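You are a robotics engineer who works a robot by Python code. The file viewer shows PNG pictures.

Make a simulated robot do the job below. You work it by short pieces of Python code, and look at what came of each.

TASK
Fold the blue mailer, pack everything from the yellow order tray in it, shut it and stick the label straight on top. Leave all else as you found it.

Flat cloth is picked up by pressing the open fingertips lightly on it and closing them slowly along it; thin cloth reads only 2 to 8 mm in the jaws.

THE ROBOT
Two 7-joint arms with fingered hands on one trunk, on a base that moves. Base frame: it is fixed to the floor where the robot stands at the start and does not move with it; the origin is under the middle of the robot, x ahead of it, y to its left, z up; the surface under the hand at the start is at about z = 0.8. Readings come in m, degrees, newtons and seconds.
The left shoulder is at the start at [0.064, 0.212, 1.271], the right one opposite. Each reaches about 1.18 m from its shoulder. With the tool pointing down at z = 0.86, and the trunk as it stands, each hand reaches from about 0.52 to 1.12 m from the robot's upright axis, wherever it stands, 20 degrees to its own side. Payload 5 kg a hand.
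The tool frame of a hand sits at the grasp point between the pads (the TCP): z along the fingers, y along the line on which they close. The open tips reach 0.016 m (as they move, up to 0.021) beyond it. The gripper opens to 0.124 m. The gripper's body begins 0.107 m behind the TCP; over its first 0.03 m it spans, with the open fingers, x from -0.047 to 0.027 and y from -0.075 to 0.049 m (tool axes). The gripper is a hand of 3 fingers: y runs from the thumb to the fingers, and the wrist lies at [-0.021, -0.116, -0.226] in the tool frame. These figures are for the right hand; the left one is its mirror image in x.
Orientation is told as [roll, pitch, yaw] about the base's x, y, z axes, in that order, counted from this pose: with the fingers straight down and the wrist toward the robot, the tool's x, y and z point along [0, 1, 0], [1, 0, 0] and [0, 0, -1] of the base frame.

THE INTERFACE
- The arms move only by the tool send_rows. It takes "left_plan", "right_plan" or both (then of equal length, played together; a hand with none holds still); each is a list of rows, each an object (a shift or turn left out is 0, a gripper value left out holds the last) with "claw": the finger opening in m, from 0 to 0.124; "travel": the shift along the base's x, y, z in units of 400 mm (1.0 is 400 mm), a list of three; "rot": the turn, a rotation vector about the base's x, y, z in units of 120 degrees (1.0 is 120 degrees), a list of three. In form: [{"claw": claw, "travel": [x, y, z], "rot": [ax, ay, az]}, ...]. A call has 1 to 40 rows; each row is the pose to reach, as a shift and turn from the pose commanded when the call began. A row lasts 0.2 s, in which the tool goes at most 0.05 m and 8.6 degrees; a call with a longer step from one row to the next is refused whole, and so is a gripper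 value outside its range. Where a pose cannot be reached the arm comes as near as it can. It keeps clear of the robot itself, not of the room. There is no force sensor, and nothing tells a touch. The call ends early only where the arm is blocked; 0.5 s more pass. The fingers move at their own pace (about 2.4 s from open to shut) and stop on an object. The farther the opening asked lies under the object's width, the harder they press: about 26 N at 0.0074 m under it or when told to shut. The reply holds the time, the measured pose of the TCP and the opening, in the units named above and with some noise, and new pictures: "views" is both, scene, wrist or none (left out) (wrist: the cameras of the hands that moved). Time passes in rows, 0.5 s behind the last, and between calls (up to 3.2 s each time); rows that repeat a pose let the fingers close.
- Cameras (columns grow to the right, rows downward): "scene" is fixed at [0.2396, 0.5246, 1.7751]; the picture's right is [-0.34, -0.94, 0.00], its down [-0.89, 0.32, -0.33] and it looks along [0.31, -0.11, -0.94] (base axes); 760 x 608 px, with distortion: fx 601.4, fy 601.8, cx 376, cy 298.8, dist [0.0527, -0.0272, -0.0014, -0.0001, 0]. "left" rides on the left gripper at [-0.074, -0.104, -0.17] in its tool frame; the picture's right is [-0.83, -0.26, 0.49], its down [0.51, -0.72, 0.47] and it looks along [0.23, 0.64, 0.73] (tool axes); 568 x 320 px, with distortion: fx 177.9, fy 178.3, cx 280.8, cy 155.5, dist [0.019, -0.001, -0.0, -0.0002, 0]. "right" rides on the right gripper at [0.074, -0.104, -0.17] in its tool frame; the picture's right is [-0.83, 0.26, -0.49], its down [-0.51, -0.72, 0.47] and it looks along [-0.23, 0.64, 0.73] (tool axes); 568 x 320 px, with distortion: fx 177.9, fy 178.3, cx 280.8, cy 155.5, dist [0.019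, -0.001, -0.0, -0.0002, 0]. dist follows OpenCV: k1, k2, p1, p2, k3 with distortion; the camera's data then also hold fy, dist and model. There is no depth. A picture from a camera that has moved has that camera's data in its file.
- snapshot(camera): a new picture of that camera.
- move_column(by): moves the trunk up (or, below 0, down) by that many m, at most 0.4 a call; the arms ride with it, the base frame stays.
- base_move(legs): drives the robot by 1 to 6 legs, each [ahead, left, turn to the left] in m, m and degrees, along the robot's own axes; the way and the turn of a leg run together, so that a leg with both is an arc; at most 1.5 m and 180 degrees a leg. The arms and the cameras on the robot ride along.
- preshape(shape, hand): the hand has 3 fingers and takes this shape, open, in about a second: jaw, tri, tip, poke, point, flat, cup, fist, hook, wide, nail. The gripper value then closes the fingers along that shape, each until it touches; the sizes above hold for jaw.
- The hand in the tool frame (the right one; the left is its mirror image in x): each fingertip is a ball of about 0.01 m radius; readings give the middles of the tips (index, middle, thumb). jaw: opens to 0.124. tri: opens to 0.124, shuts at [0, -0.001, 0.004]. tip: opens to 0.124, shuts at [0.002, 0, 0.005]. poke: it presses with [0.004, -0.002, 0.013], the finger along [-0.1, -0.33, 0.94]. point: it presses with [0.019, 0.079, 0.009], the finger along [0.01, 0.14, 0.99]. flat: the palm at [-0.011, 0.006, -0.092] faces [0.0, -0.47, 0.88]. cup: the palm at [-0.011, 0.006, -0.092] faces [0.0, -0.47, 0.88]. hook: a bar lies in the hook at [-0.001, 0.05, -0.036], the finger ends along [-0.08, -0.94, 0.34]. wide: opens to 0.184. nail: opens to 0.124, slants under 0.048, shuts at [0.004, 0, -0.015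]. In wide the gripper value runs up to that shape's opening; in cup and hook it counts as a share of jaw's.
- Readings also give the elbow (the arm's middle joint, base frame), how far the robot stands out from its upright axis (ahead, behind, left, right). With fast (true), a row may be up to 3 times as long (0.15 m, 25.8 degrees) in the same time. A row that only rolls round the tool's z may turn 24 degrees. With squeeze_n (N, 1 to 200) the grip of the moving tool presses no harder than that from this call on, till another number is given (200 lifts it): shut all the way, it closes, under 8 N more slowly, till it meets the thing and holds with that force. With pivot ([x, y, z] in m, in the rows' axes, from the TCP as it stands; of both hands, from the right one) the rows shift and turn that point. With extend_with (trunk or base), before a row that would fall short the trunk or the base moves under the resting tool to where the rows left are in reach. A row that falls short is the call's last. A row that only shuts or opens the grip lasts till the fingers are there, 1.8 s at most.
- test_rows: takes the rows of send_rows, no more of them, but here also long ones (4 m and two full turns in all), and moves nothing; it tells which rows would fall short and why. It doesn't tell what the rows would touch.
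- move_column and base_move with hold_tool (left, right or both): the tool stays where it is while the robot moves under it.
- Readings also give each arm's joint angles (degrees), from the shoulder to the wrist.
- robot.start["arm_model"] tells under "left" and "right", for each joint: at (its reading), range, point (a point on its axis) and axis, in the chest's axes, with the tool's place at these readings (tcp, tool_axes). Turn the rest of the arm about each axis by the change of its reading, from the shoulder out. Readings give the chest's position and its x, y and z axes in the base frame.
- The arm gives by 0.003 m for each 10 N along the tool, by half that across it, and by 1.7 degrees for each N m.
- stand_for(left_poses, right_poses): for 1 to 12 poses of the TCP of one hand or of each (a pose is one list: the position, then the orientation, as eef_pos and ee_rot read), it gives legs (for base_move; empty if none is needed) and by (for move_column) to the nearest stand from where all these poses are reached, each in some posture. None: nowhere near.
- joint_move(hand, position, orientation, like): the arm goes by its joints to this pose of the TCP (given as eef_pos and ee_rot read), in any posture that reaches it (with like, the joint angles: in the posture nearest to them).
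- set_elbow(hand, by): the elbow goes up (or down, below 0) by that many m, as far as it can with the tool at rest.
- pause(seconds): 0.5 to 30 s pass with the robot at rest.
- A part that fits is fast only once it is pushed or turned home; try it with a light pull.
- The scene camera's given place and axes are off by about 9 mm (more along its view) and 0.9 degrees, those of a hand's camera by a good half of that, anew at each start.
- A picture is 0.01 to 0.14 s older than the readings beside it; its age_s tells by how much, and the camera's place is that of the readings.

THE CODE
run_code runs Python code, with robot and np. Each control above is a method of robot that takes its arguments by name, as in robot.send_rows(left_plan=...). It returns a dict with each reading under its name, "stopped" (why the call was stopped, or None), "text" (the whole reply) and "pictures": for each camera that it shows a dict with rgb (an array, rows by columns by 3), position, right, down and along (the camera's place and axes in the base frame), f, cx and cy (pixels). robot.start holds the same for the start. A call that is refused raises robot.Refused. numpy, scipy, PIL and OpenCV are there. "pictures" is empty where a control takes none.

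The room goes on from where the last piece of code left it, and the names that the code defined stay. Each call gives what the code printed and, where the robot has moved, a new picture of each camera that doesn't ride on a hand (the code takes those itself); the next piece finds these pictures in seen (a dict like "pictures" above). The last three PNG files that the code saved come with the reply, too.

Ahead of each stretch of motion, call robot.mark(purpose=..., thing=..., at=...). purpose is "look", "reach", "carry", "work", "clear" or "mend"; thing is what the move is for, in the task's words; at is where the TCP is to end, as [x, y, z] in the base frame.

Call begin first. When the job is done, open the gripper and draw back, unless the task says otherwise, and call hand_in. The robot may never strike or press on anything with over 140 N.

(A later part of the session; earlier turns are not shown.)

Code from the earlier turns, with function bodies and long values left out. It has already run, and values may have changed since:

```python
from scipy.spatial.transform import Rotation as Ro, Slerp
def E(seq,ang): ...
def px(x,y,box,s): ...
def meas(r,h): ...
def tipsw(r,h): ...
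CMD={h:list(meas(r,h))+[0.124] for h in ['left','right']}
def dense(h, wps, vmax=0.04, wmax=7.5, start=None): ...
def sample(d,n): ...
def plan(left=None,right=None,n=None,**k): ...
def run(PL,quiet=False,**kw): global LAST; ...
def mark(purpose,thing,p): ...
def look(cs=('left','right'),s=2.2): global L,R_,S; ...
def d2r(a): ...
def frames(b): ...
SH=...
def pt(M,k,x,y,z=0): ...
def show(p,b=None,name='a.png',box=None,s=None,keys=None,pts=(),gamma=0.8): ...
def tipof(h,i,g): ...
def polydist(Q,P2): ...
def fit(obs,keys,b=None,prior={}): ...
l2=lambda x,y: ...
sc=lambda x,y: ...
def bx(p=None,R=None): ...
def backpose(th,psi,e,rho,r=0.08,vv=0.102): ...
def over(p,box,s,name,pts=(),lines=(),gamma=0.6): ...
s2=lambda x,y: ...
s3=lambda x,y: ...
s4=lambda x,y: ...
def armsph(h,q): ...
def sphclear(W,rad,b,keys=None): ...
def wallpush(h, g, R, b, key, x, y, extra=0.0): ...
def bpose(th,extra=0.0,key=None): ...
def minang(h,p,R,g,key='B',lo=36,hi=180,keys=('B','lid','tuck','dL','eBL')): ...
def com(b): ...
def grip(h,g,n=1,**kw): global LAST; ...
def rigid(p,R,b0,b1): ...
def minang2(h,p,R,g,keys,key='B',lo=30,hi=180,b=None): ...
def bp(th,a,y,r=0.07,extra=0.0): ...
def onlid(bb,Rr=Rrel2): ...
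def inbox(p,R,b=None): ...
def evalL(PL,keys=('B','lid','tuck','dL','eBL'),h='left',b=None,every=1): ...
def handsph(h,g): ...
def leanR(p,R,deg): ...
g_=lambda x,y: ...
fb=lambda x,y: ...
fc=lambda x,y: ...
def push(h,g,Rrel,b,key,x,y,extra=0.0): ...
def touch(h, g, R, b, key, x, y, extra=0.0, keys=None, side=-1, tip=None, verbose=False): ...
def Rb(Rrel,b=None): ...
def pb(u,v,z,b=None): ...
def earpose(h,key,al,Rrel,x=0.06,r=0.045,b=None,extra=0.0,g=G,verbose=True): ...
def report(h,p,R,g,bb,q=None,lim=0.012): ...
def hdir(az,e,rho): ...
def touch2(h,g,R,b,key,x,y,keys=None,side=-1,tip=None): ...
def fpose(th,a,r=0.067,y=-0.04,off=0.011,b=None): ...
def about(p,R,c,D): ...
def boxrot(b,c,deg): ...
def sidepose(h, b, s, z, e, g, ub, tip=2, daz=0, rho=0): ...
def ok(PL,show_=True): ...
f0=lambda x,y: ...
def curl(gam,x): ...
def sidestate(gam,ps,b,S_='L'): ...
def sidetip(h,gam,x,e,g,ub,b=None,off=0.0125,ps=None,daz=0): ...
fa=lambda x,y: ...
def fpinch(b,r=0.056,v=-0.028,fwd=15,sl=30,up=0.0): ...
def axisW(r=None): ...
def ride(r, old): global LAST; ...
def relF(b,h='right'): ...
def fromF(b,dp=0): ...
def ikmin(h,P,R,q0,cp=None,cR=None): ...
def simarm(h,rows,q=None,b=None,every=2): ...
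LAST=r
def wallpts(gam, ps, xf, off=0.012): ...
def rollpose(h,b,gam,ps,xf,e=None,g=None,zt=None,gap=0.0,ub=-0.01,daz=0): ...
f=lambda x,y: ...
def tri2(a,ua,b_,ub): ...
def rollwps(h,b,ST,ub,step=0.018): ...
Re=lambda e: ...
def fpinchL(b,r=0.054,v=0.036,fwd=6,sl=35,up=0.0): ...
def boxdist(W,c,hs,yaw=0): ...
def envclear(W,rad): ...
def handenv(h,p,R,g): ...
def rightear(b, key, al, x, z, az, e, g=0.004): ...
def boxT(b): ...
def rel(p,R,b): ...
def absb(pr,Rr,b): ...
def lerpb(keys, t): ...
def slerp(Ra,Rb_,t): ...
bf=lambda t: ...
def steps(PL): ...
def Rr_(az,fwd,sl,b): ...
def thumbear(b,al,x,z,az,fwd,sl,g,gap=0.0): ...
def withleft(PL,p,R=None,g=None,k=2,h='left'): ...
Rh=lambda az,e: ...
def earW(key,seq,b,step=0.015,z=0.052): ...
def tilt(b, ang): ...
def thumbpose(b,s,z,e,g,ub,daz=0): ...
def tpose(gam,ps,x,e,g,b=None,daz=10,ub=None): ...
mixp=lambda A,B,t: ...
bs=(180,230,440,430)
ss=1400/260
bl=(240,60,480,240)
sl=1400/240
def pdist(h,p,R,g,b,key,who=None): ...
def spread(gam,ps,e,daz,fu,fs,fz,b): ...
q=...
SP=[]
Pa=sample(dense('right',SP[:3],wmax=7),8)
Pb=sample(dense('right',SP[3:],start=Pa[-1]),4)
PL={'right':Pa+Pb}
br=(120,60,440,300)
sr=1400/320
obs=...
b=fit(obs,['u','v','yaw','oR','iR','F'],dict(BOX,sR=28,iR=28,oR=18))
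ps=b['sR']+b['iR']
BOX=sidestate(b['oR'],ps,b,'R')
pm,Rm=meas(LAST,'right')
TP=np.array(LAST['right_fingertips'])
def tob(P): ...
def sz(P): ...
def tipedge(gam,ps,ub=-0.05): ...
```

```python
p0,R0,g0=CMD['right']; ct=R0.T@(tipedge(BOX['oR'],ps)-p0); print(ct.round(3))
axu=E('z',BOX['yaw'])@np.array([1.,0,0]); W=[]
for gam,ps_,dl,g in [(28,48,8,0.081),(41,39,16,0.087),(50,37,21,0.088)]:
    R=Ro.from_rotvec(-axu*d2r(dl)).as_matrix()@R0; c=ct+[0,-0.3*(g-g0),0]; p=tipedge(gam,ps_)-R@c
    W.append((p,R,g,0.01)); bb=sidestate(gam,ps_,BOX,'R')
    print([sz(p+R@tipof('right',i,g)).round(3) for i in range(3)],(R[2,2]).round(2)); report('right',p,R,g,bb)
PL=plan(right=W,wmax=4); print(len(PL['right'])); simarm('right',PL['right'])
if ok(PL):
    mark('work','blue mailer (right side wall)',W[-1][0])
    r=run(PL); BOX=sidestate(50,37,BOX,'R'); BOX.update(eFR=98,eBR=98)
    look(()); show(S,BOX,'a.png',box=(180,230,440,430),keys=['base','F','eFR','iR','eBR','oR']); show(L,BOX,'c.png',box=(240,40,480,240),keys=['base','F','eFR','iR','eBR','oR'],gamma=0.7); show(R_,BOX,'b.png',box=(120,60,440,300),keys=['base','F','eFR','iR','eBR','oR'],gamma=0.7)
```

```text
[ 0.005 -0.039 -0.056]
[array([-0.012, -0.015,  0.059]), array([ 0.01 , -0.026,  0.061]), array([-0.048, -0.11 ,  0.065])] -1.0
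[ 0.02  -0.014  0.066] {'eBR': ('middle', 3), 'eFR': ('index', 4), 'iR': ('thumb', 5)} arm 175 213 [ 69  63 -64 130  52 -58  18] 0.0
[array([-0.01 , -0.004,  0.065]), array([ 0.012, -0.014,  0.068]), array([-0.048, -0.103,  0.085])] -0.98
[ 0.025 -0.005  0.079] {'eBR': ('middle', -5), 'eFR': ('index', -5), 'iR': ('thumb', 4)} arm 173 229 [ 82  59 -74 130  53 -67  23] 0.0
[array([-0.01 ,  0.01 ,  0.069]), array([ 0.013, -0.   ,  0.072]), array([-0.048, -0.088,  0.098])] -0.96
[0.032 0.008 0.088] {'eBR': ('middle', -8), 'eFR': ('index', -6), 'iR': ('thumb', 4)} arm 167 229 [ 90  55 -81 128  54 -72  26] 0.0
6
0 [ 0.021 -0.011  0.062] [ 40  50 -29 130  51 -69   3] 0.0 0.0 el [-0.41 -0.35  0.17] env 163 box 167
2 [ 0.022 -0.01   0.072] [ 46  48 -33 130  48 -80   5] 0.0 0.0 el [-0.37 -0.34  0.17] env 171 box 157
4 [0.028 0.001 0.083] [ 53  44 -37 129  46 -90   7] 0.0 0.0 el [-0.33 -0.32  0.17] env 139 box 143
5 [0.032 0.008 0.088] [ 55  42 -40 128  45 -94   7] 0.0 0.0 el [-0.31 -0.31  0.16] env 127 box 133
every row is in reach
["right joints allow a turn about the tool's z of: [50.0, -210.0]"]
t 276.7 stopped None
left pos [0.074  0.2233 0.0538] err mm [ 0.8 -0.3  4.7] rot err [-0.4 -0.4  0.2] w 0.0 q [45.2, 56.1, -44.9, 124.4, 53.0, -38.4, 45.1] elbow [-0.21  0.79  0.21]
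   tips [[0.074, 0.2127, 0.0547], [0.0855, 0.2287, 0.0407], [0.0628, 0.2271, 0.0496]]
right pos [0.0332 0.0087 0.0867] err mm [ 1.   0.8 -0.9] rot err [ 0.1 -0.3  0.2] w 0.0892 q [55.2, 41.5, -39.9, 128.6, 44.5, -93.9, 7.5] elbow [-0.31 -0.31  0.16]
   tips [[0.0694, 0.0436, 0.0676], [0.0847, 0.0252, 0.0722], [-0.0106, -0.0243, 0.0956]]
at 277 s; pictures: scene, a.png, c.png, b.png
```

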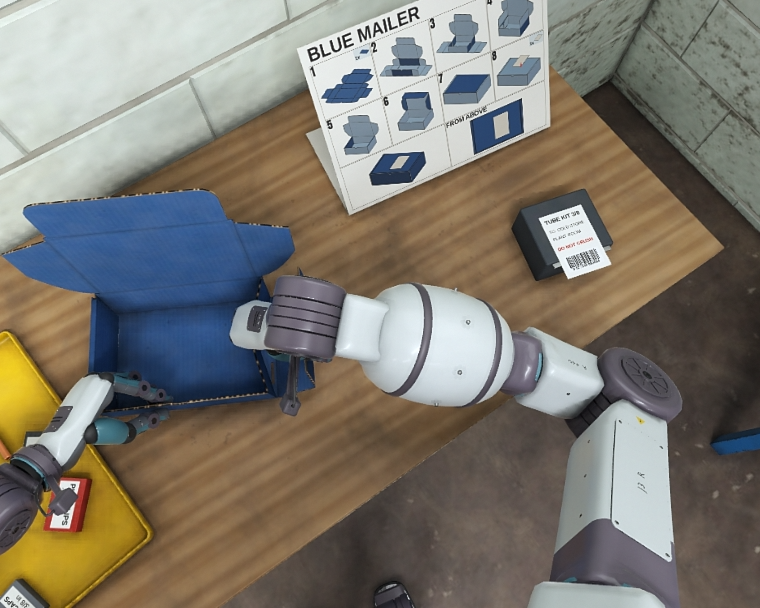

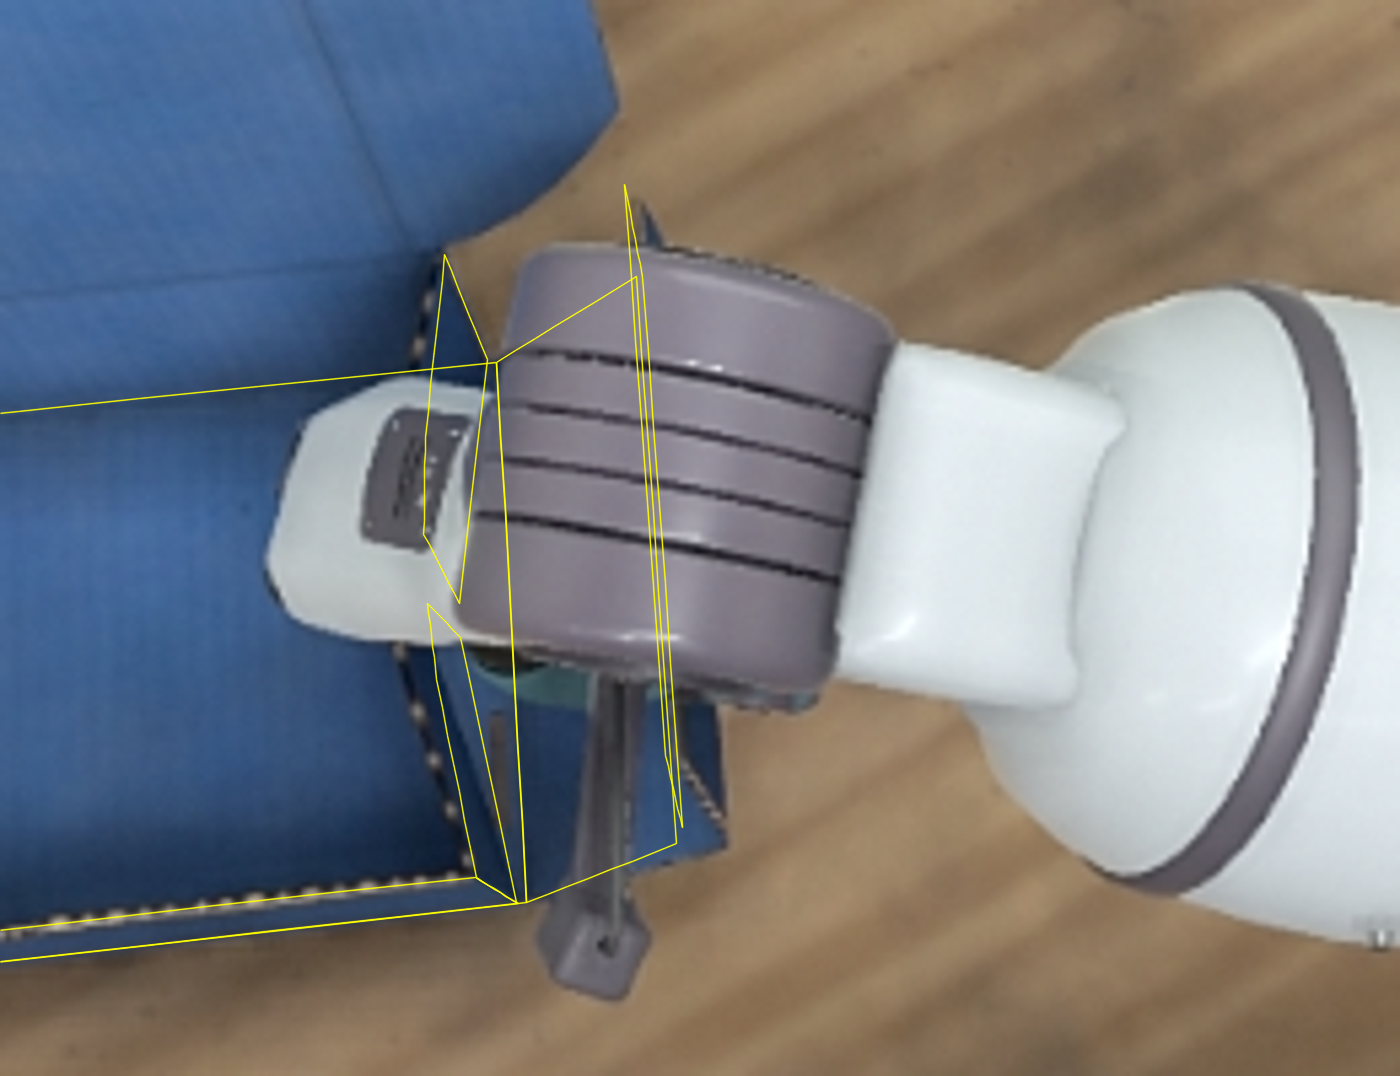

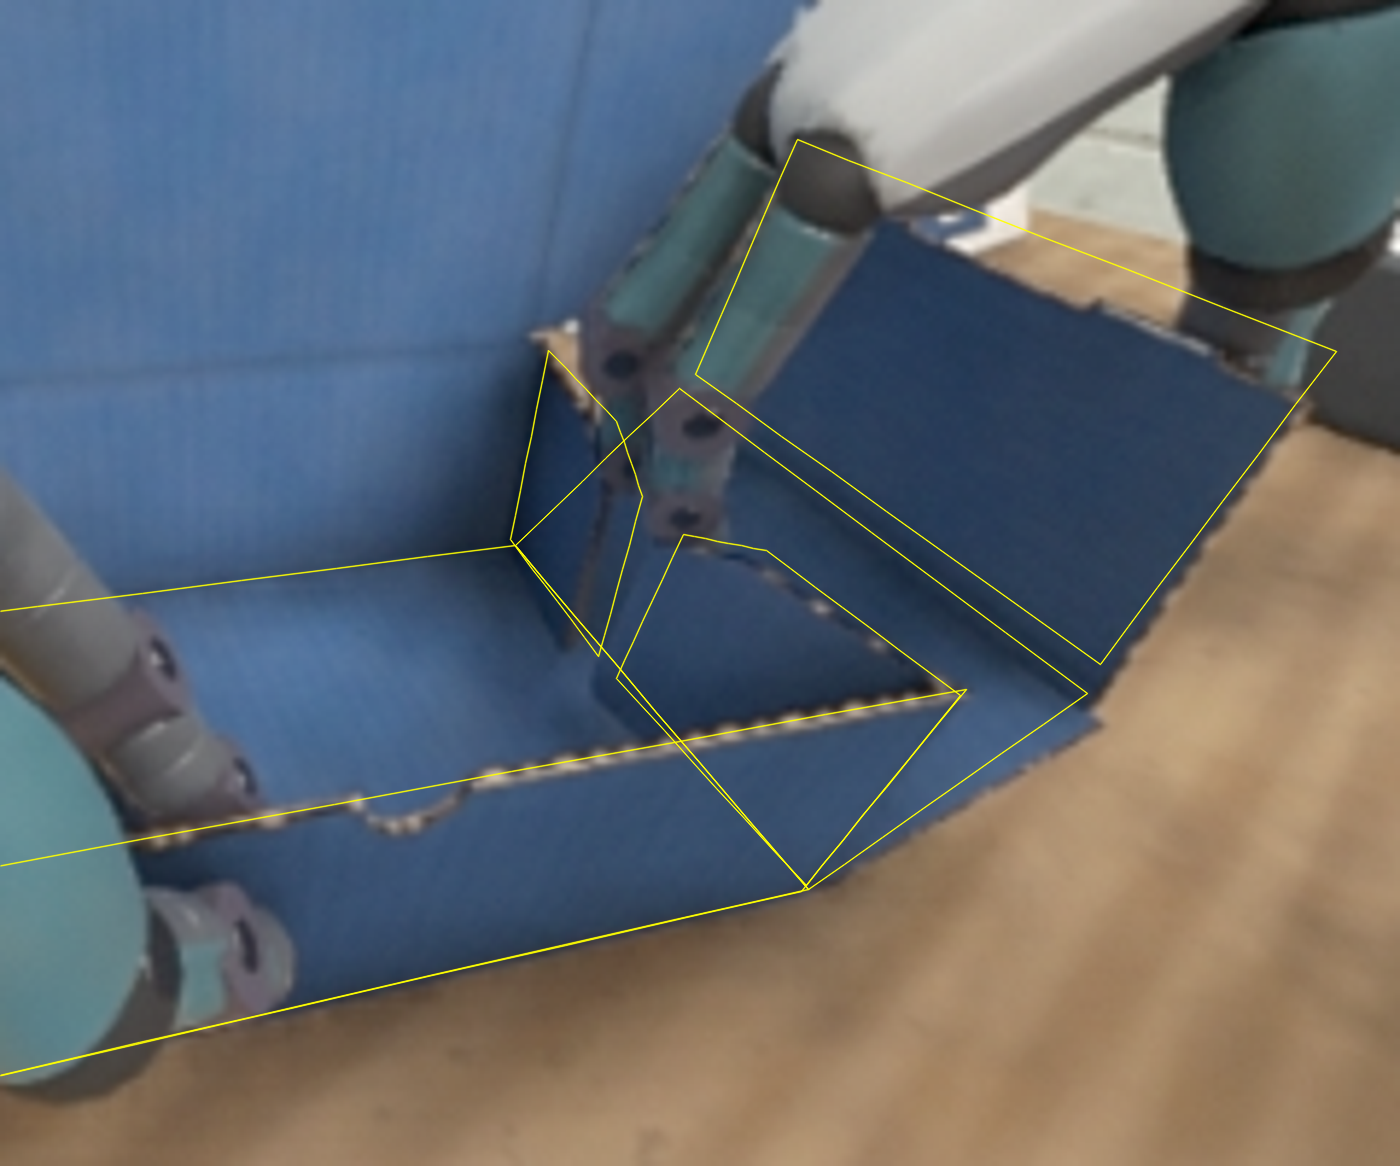

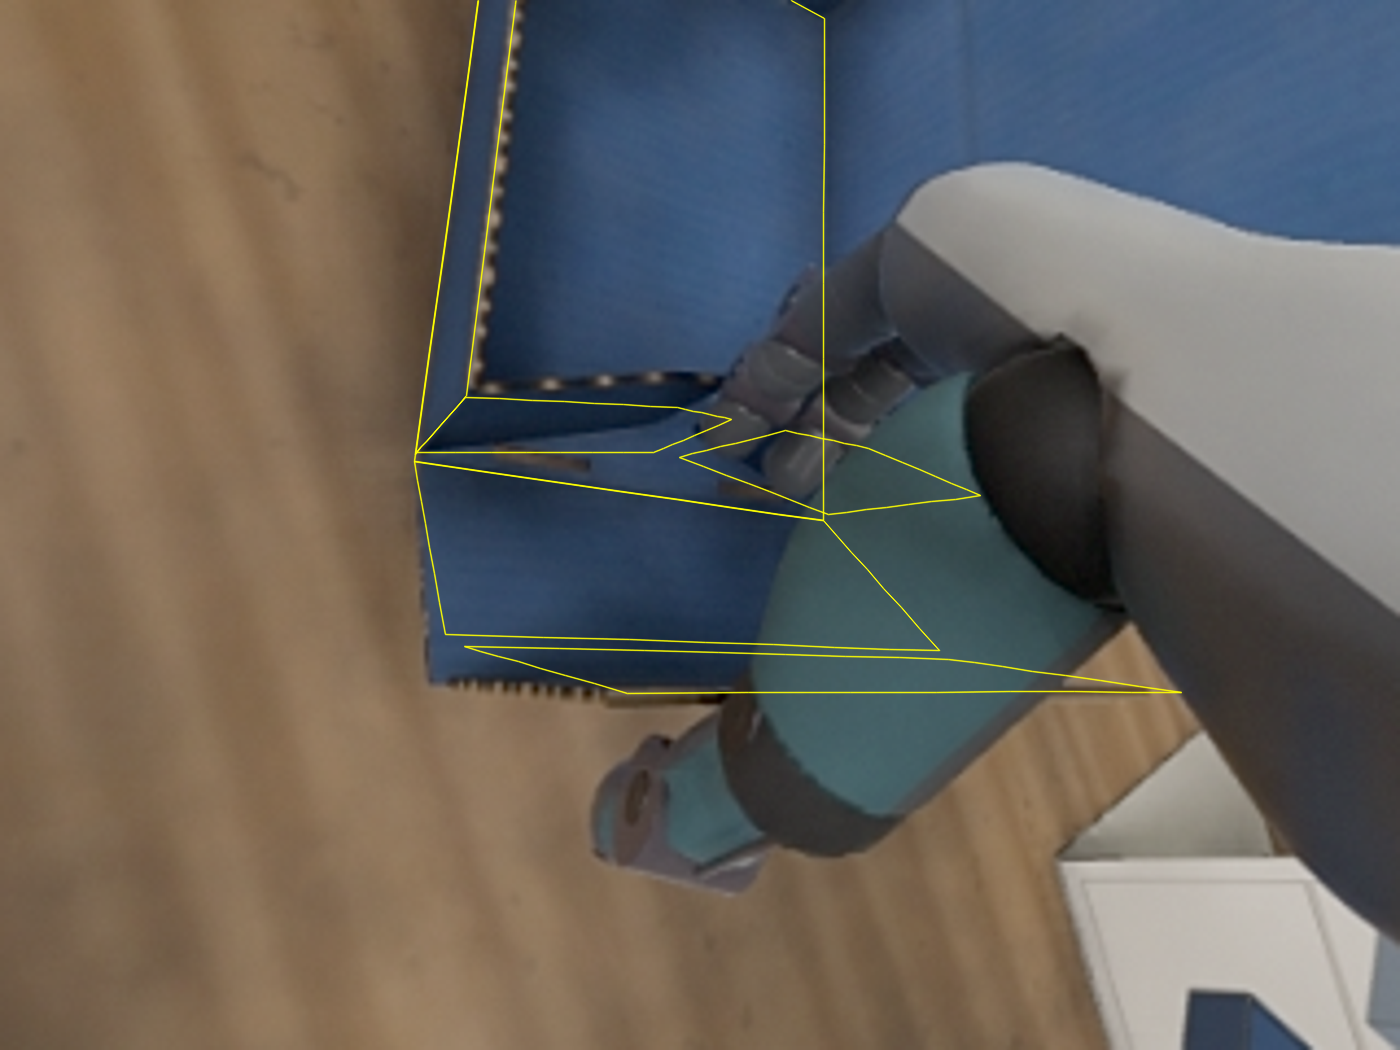

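```python
bl=(240,40,480,240)
obs=[(S,('iR',0.078,0.081),px(640,203,bs,ss)),(S,('oR',0.081,-0.087),px(728,846,bs,ss)),(L,('iR',0.078,-0.081),px(1308,408,bl,sl)),(L,('oR',0.081,-0.087),px(1103,724,bl,sl)),(R_,('oR',0.081,-0.087),px(428,684,br,sr)),(R_,('iR',0.078,-0.081),px(610,697,br,sr))]
b=fit(obs,['oR','iR'],dict(BOX,sR=28,iR=28,oR=38)); BOX=sidestate(b['oR'],b['sR']+b['iR'],b,'R'); BOX.update(eFR=90,eBR=90,u=0.1348,v=0.1482)
UBR=-0.048
TS=[(46,48,0.038,99,0.088,24),(58,47,0.040,91,0.078,21),(72,51,0.038,88,0.066,17),(85,58,0.036,88,0.056,12),(91,72,0.032,88,0.052,8),(91,92,0.029,88,0.046,5),(91,93,0.029,89,0.023,4)]
WT_=[]; q=None
for gam,ps_,x,e,g,daz in TS:
    p,R,g=tpose(gam,ps_,x,e,g,daz=daz); WT_.append((p,R,g,0.016)); print(gam,ps_,[sz(p+R@tipof('right',i,g)).round(3).tolist() for i in (0,2)],end=' '); q=report('right',p,R,g,sidestate(gam,ps_,BOX,'R'),q,lim=0.010)
PL=plan(right=WT_[:6],wmax=5); print(len(PL['right'])); simarm('right',PL['right'],every=3); ok(PL)
```

```text
{'oR': 38.9, 'iR': 27.0} res [0.9 1.6 1.3 1.5 1.1 3.4]
46 48 [[-0.013, 0.033, 0.086], [-0.048, -0.068, 0.105]] [0.042 0.027 0.099] {'iR': ('thumb', -1)} arm 179 222 [ 86  56 -75 126  62 -66  22] 0.0
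58 47 [[-0.021, 0.049, 0.115], [-0.048, -0.046, 0.118]] [0.047 0.046 0.121] {'iR': ('thumb', -1)} arm 198 216 [ 81  57 -69 129  60 -60  19] 0.0
72 51 [[-0.031, 0.071, 0.125], [-0.048, -0.014, 0.124]] [0.055 0.072 0.128] {'iR': ('thumb', 0)} arm 188 202 [ 80  55 -68 128  61 -59  16] 0.0
85 58 [[-0.041, 0.094, 0.121], [-0.048, 0.017, 0.12]] [0.063 0.098 0.124] {'iR': ('thumb', 0)} arm 171 183 [ 81  51 -69 126  63 -59  11] 0.0
91 72 [[-0.047, 0.106, 0.11], [-0.048, 0.033, 0.109]] [0.067 0.112 0.113] {'iR': ('thumb', 0)} arm 157 174 [ 81  49 -69 124  65 -58   6] 0.0
91 92 [[-0.051, 0.103, 0.099], [-0.048, 0.036, 0.098]] [0.066 0.114 0.102] {'iR': ('thumb', 0)} arm 142 168 [ 79  49 -69 122  67 -58   1] 0.0
91 93 [[-0.054, 0.08, 0.096], [-0.048, 0.036, 0.097]] [0.059 0.105 0.101] {'iR': ('thumb', 0)} arm 149 172 [ 79  50 -69 123  68 -58   0] 0.0
10
0 [0.036 0.016 0.093] [ 55  41 -37 127  49 -92   7] 0.0 0.0 el [-0.31 -0.31  0.16] env 125 box 137
3 [0.046 0.044 0.118] [ 52  41 -32 128  54 -84   4] 0.0 0.0 el [-0.32 -0.31  0.15] env 124 box 151
6 [0.059 0.084 0.126] [ 54  37 -34 127  56 -81  -1] 0.0 0.0 el [-0.3  -0.29  0.14] env 105 box 130
9 [0.066 0.114 0.102] [ 55  35 -38 122  60 -79 -10] 0.0 0.0 el [-0.28 -0.27  0.14] env 91 box 97
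every row is in reach
at 277 s; pictures: scene
```

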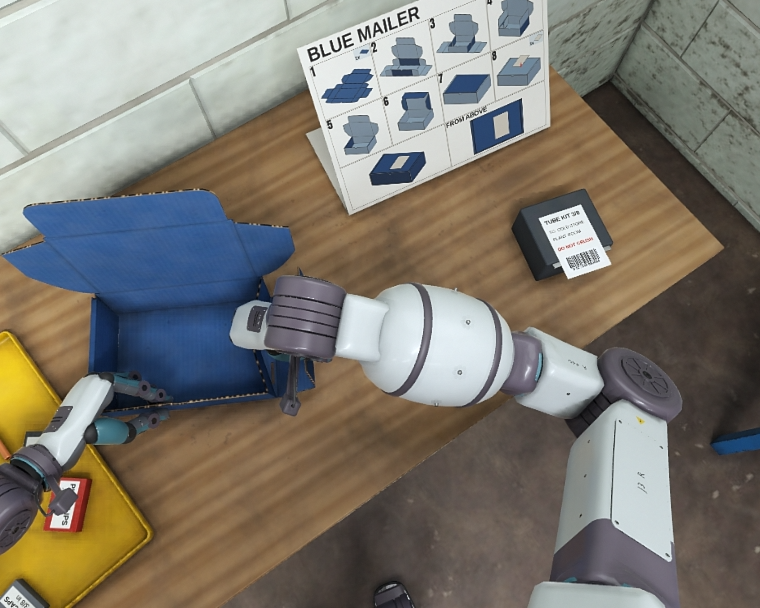

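```python
PL=plan(right=[w[:3]+(0.014,) for w in WT_[:5]],wmax=5)
if ok(PL):
    mark('work','blue mailer (right side wall)',WT_[4][0])
    r=run(PL); BOX=sidestate(91,72,BOX,'R')
    look(()); show(S,BOX,'a.png',box=(140,230,400,430),keys=['base','F','iR','oR']); show(L,BOX,'c.png',box=(240,40,480,240),keys=['base','F','iR','oR'],gamma=0.7); show(R_,BOX,'b.png',box=(120,60,440,300),keys=['base','F','iR','oR'],gamma=0.7)
```

```text
every row is in reach
["right joints allow a turn about the tool's z of: [80.0, -190.0]"]
t 279.2 stopped None
left pos [0.0738 0.2231 0.0539] err mm [ 0.7 -0.4  4.8] rot err [-0.4 -0.4  0.2] w 0.0 q [45.2, 56.1, -44.9, 124.4, 53.0, -38.4, 45.1] elbow [-0.21  0.79  0.21]
   tips [[0.0739, 0.2126, 0.0548], [0.0854, 0.2285, 0.0408], [0.0627, 0.2269, 0.0497]]
right pos [0.0678 0.1115 0.1147] err mm [ 0.5 -0.6  1.5] rot err [-0.3 -0.   0.1] w 0.0535 q [55.9, 34.9, -37.6, 123.6, 58.0, -80.4, -6.3] elbow [-0.28 -0.27  0.14]
   tips [[0.0804, 0.1432, 0.1116], [0.1006, 0.1315, 0.1115], [0.0452, 0.0788, 0.1098]]
at 279 s; pictures: scene, a.png, c.png, b.png
```

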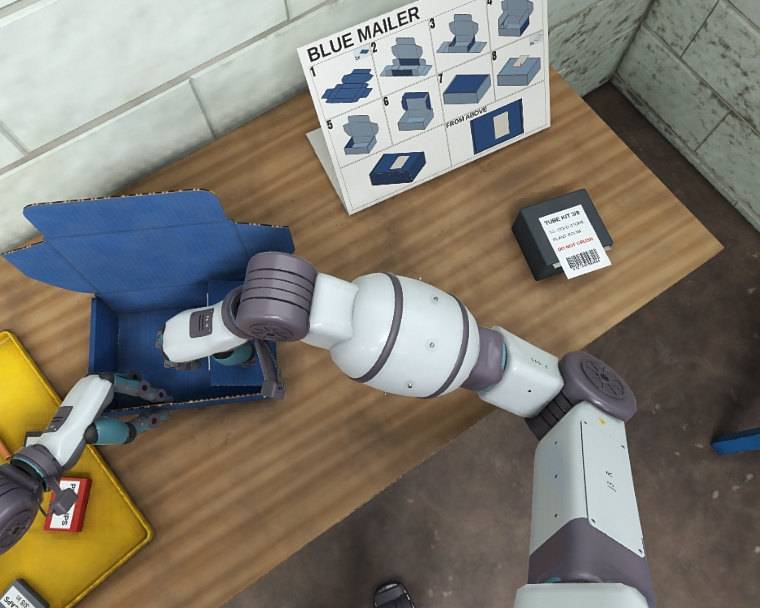

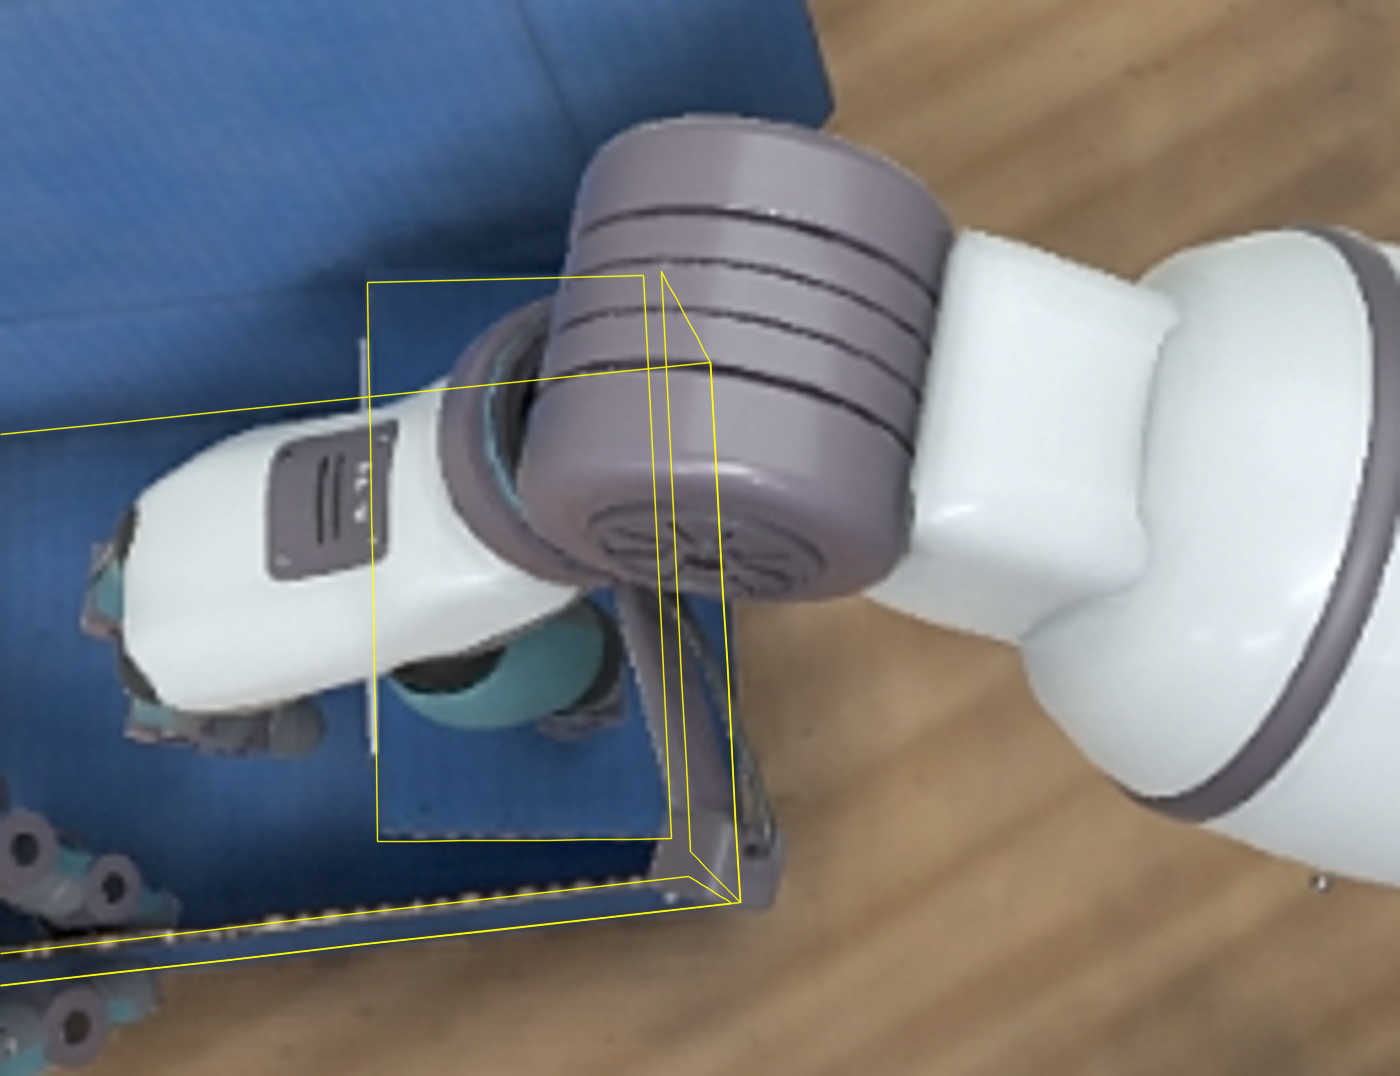

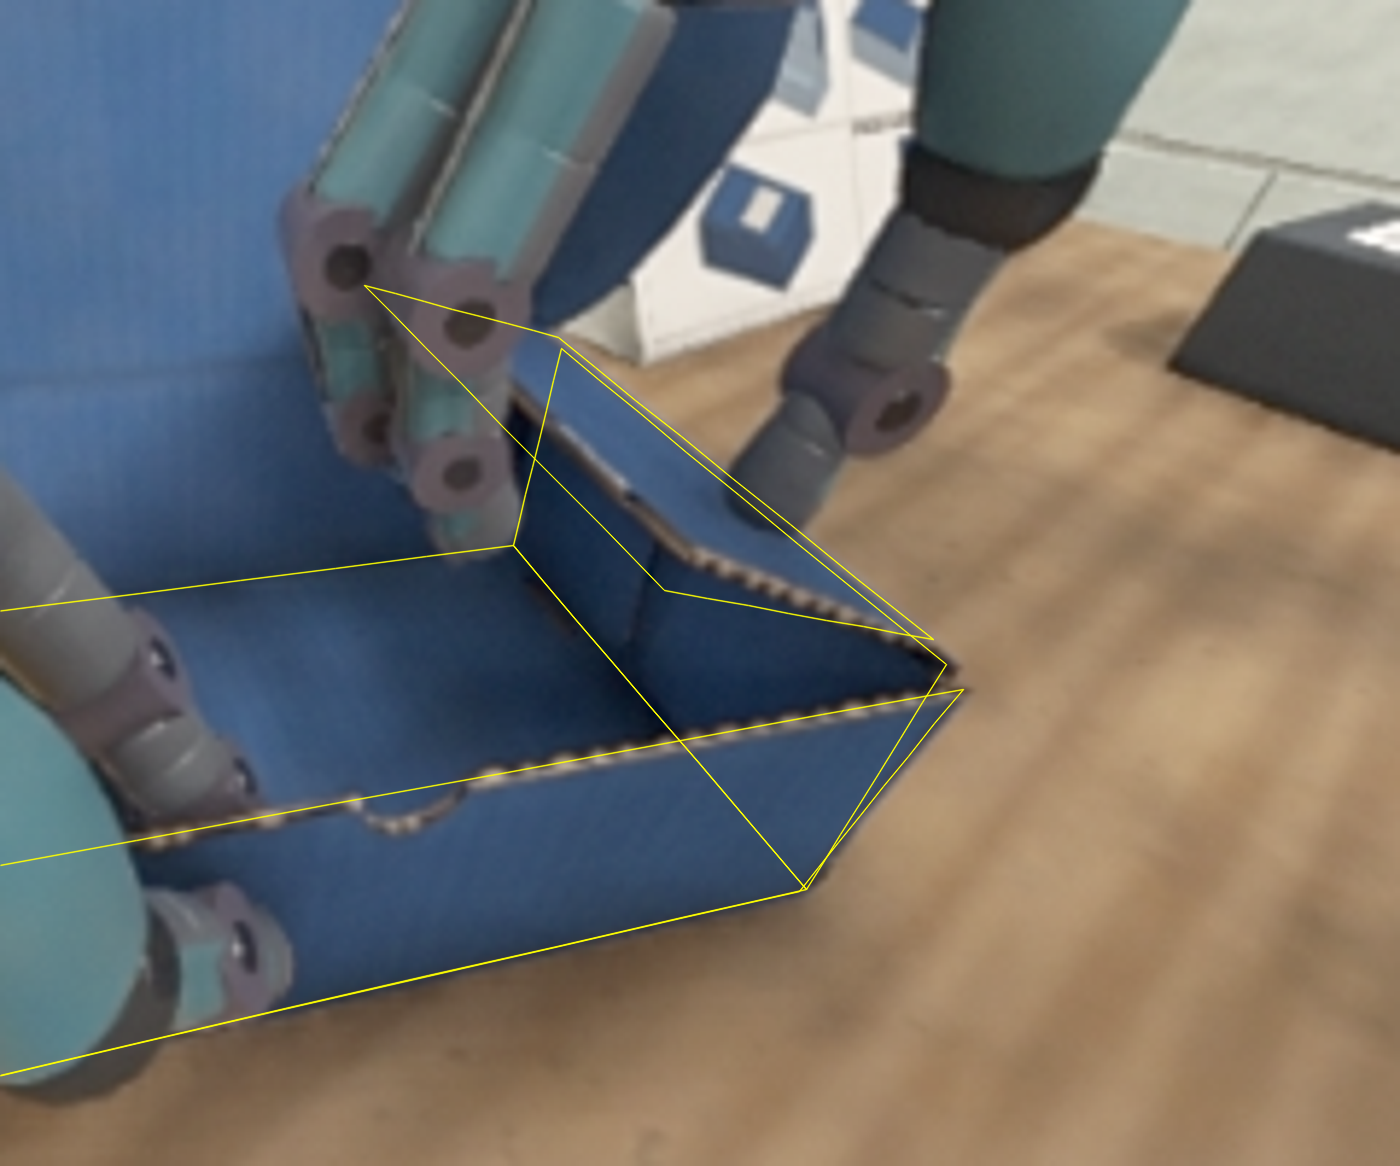

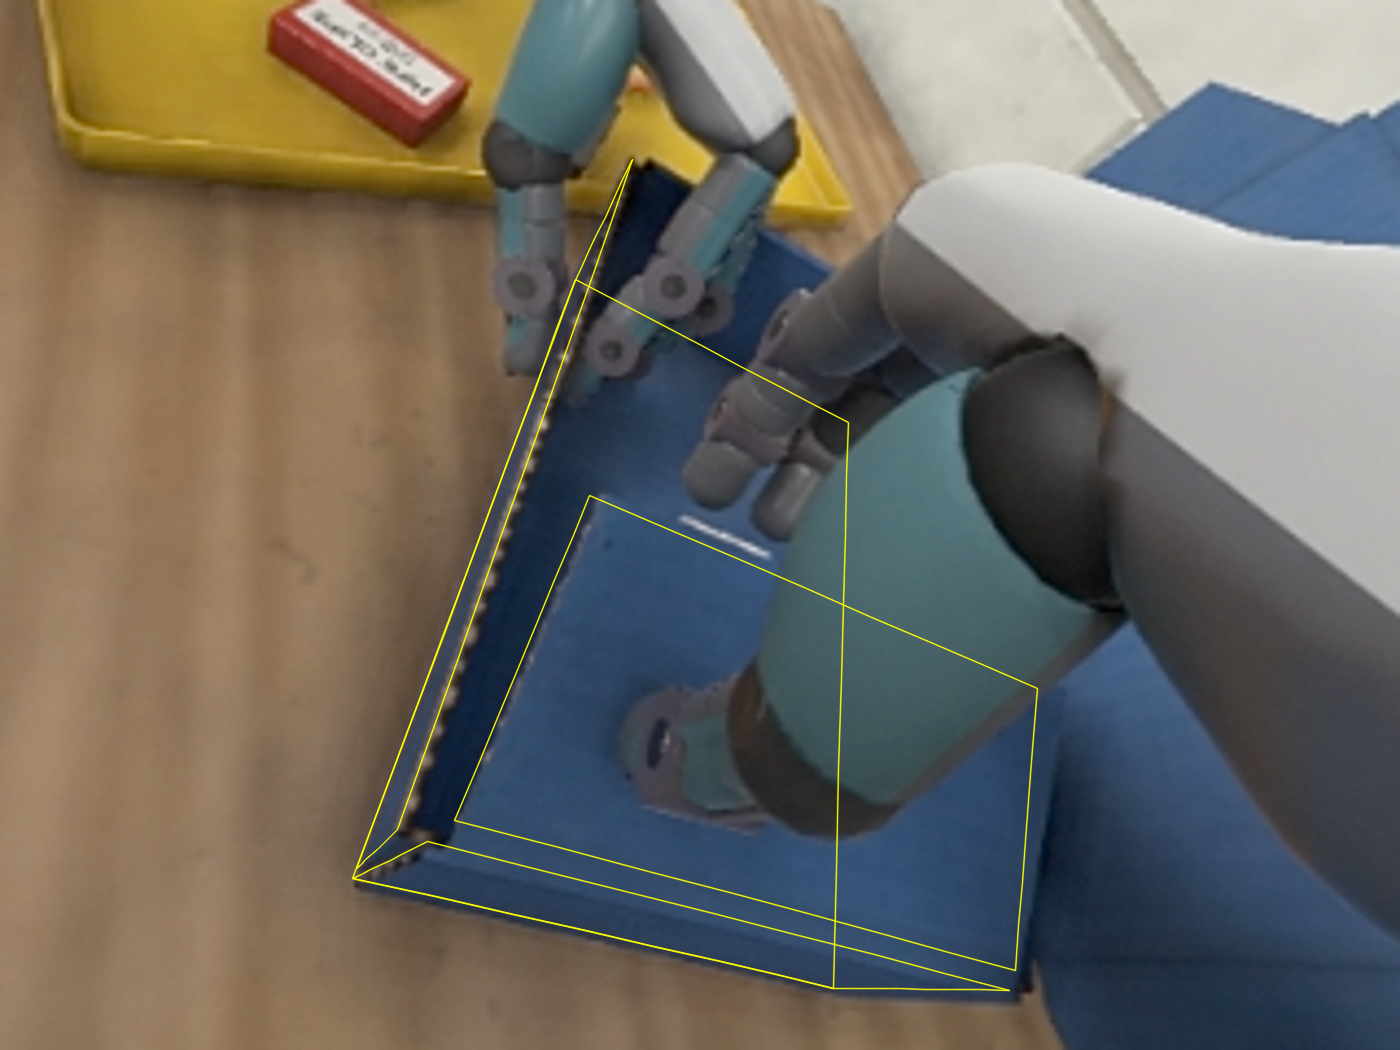

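```python
BOX.update(u=0.1352,v=0.1478)
A=[tpose(90,91,0.029,87,0.046,daz=5)+(0.012,),tpose(90,92,0.028,88,0.021,daz=3)+(0.012,)]
STR=[(90,94,0.067,99,0.025,None,0,2),(90,96,0.067,101,0.05,None,0,1),(90,98,0.068,95,0.072,None,0,0),(90,105,0.069,None,None,0.056,0.003,0),(90,125,0.068,None,None,0.045,0.001,0),(90,145,0.066,None,None,0.038,0.0,0),(90,160,0.064,None,None,0.034,0,0)]
WR_=rollwps('right',BOX,STR,-0.044,step=0.012); q=None
for st,w in zip(STR,WR_):
    p,R,g=w[:3]; print(st[1],'e',round(np.degrees(np.arctan2(*(rel(p,R,BOX)[1][1:,1])))),'g',round(g,3),[sz(p+R@tipof('right',i,g)).round(3).tolist() for i in (0,2)],end=' '); q=report('right',p,R,g,sidestate(st[0],st[1],BOX,'R'),q,lim=0.008)
PL=plan(right=A+WR_[:5],wmax=6); print(len(PL['right'])); simarm('right',PL['right'],every=4); ok(PL)
```

```text
94 e 99 g 0.025 [[-0.056, 0.073, 0.094], [-0.049, 0.028, 0.103]] [0.055 0.099 0.102] {'iR': ('middle', 1)} arm 142 195 [ 89  47 -77 121  71 -65   2] 0.0
96 e 101 g 0.05 [[-0.056, 0.073, 0.092], [-0.049, 0.004, 0.107]] [0.05  0.089 0.103] {'sR': ('thumb', 8), 'iR': ('middle', 1)} arm 144 195 [ 91  47 -79 121  73 -67   1] 0.0
98 e 95 g 0.072 [[-0.056, 0.074, 0.089], [-0.048, -0.018, 0.099]] [0.045 0.079 0.098] {'iR': ('middle', 1)} arm 149 192 [ 84  51 -73 122  73 -62  -5] 0.0
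105 e 75 g 0.074 [[-0.056, 0.075, 0.08], [-0.048, -0.016, 0.057]] [0.045 0.079 0.072] {'eFR': ('thumb', 6), 'oR': ('thumb', 4), 'iR': ('middle', 1)} arm 170 168 [ 58  54 -52 122  77 -47 -22] 0.0
125 e 82 g 0.063 [[-0.056, 0.069, 0.056], [-0.048, -0.014, 0.047]] [0.044 0.077 0.055] {'eFR': ('thumb', 4), 'oR': ('thumb', 2), 'iR': ('middle', 1)} arm 152 171 [ 65  53 -59 121  72 -51 -17] 0.0
145 e 91 g 0.047 [[-0.056, 0.054, 0.037], [-0.048, -0.013, 0.04]] [0.041 0.072 0.042] {'eFR': ('thumb', 3), 'oR': ('thumb', 0), 'iR': ('middle', 1)} arm 137 168 [ 72  52 -67 120  69 -57 -11] 0.0
160 e 97 g 0.033 [[-0.056, 0.04, 0.027], [-0.048, -0.013, 0.036]] [0.038 0.066 0.035] {'eFR': ('thumb', 3), 'oR': ('thumb', 0), 'iR': ('middle', 1)} arm 130 168 [ 78  50 -72 120  68 -62  -7] 0.0
15
0 [0.065 0.111 0.104] [ 55  36 -37 123  60 -78 -11] 0.0 0.0 el [-0.29 -0.28  0.14] env 95 box 145
4 [0.055 0.099 0.102] [ 60  35 -42 121  61 -88  -9] 0.0 0.0 el [-0.25 -0.27  0.16] env 101 box 132
8 [0.047 0.083 0.1  ] [ 59  37 -41 122  63 -88 -12] 0.0 0.0 el [-0.26 -0.28  0.16] env 108 box 137
12 [0.045 0.079 0.076] [ 45  41 -31 122  70 -66 -26] 0.0 0.0 el [-0.36 -0.3   0.13] env 133 box 165
14 [0.044 0.077 0.055] [ 46  41 -33 121  67 -69 -24] 0.0 0.0 el [-0.35 -0.3   0.13] env 127 box 155
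every row is in reach
at 279 s; pictures: scene
```

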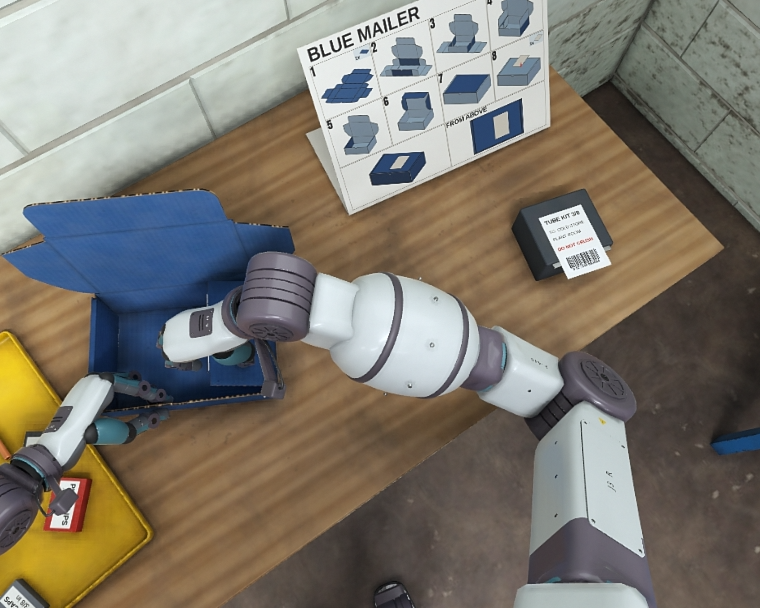

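```python
a1=tpose(90,92,0.029,84,0.046,daz=5); a2=tpose(90,93,0.028,85,0.021,daz=3)
w=[x[:3] for x in WR_]; cR=tuple(CMD['right'])
def seg(A,B,n): return [mixp(A,B,(i+1)/n) for i in range(n)]
rows=seg(cR,a1,2)+seg(a1,a2,3)+seg(a2,w[0],3)+seg(w[0],w[1],3)+seg(w[1],w[2],3)+seg(w[2],w[3],4)+seg(w[3],w[4],3)
PL={'right':rows}; steps(PL)
if ok(PL):
    mark('work','blue mailer (right inner wall)',w[4][0])
    r=run(PL); BOX=sidestate(90,125,BOX,'R'); print(r['right_fingertips'])
    look(()); show(S,BOX,'a.png',box=(140,230,400,430),keys=['base','F','iR','oR']); show(L,BOX,'c.png',box=(240,40,480,240),keys=['base','F','iR','oR'],gamma=0.7); show(R_,BOX,'b.png',box=(120,60,440,300),keys=['base','F','iR','oR'],gamma=0.7)
```

```text
right max step 0.0063 5.0
every row is in reach
["right joints allow a turn about the tool's z of: [150.0, -190.0]"]
t 284.2 stopped None
left pos [0.0752 0.2271 0.055 ] err mm [2.1 3.6 5.9] rot err [-0.  -0.4  0.3] w 0.0 q [45.3, 56.4, -44.9, 124.2, 53.4, -38.5, 44.9] elbow [-0.21  0.8   0.22]
   tips [[0.0753, 0.2165, 0.0558], [0.0849, 0.2347, 0.0425], [0.064, 0.2309, 0.0508]]
right pos [0.0411 0.0687 0.0619] err mm [-3.1 -8.4  6.8] rot err [-3.   0.9 -0.1] w 0.078 q [48.5, 41.7, -35.0, 121.8, 66.3, -71.7, -22.1] elbow [-0.34 -0.31  0.14]
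   tips [[0.0461, 0.0955, 0.0612], [0.0704, 0.0915, 0.0618], [0.0103, 0.0065, 0.0541]]
[[0.0081, 0.0259, 0.0027], [-0.0153, 0.0337, 0.003], [-0.0018, -0.0698, 0.0022]]
at 284 s; pictures: scene, a.png, c.png, b.png
```

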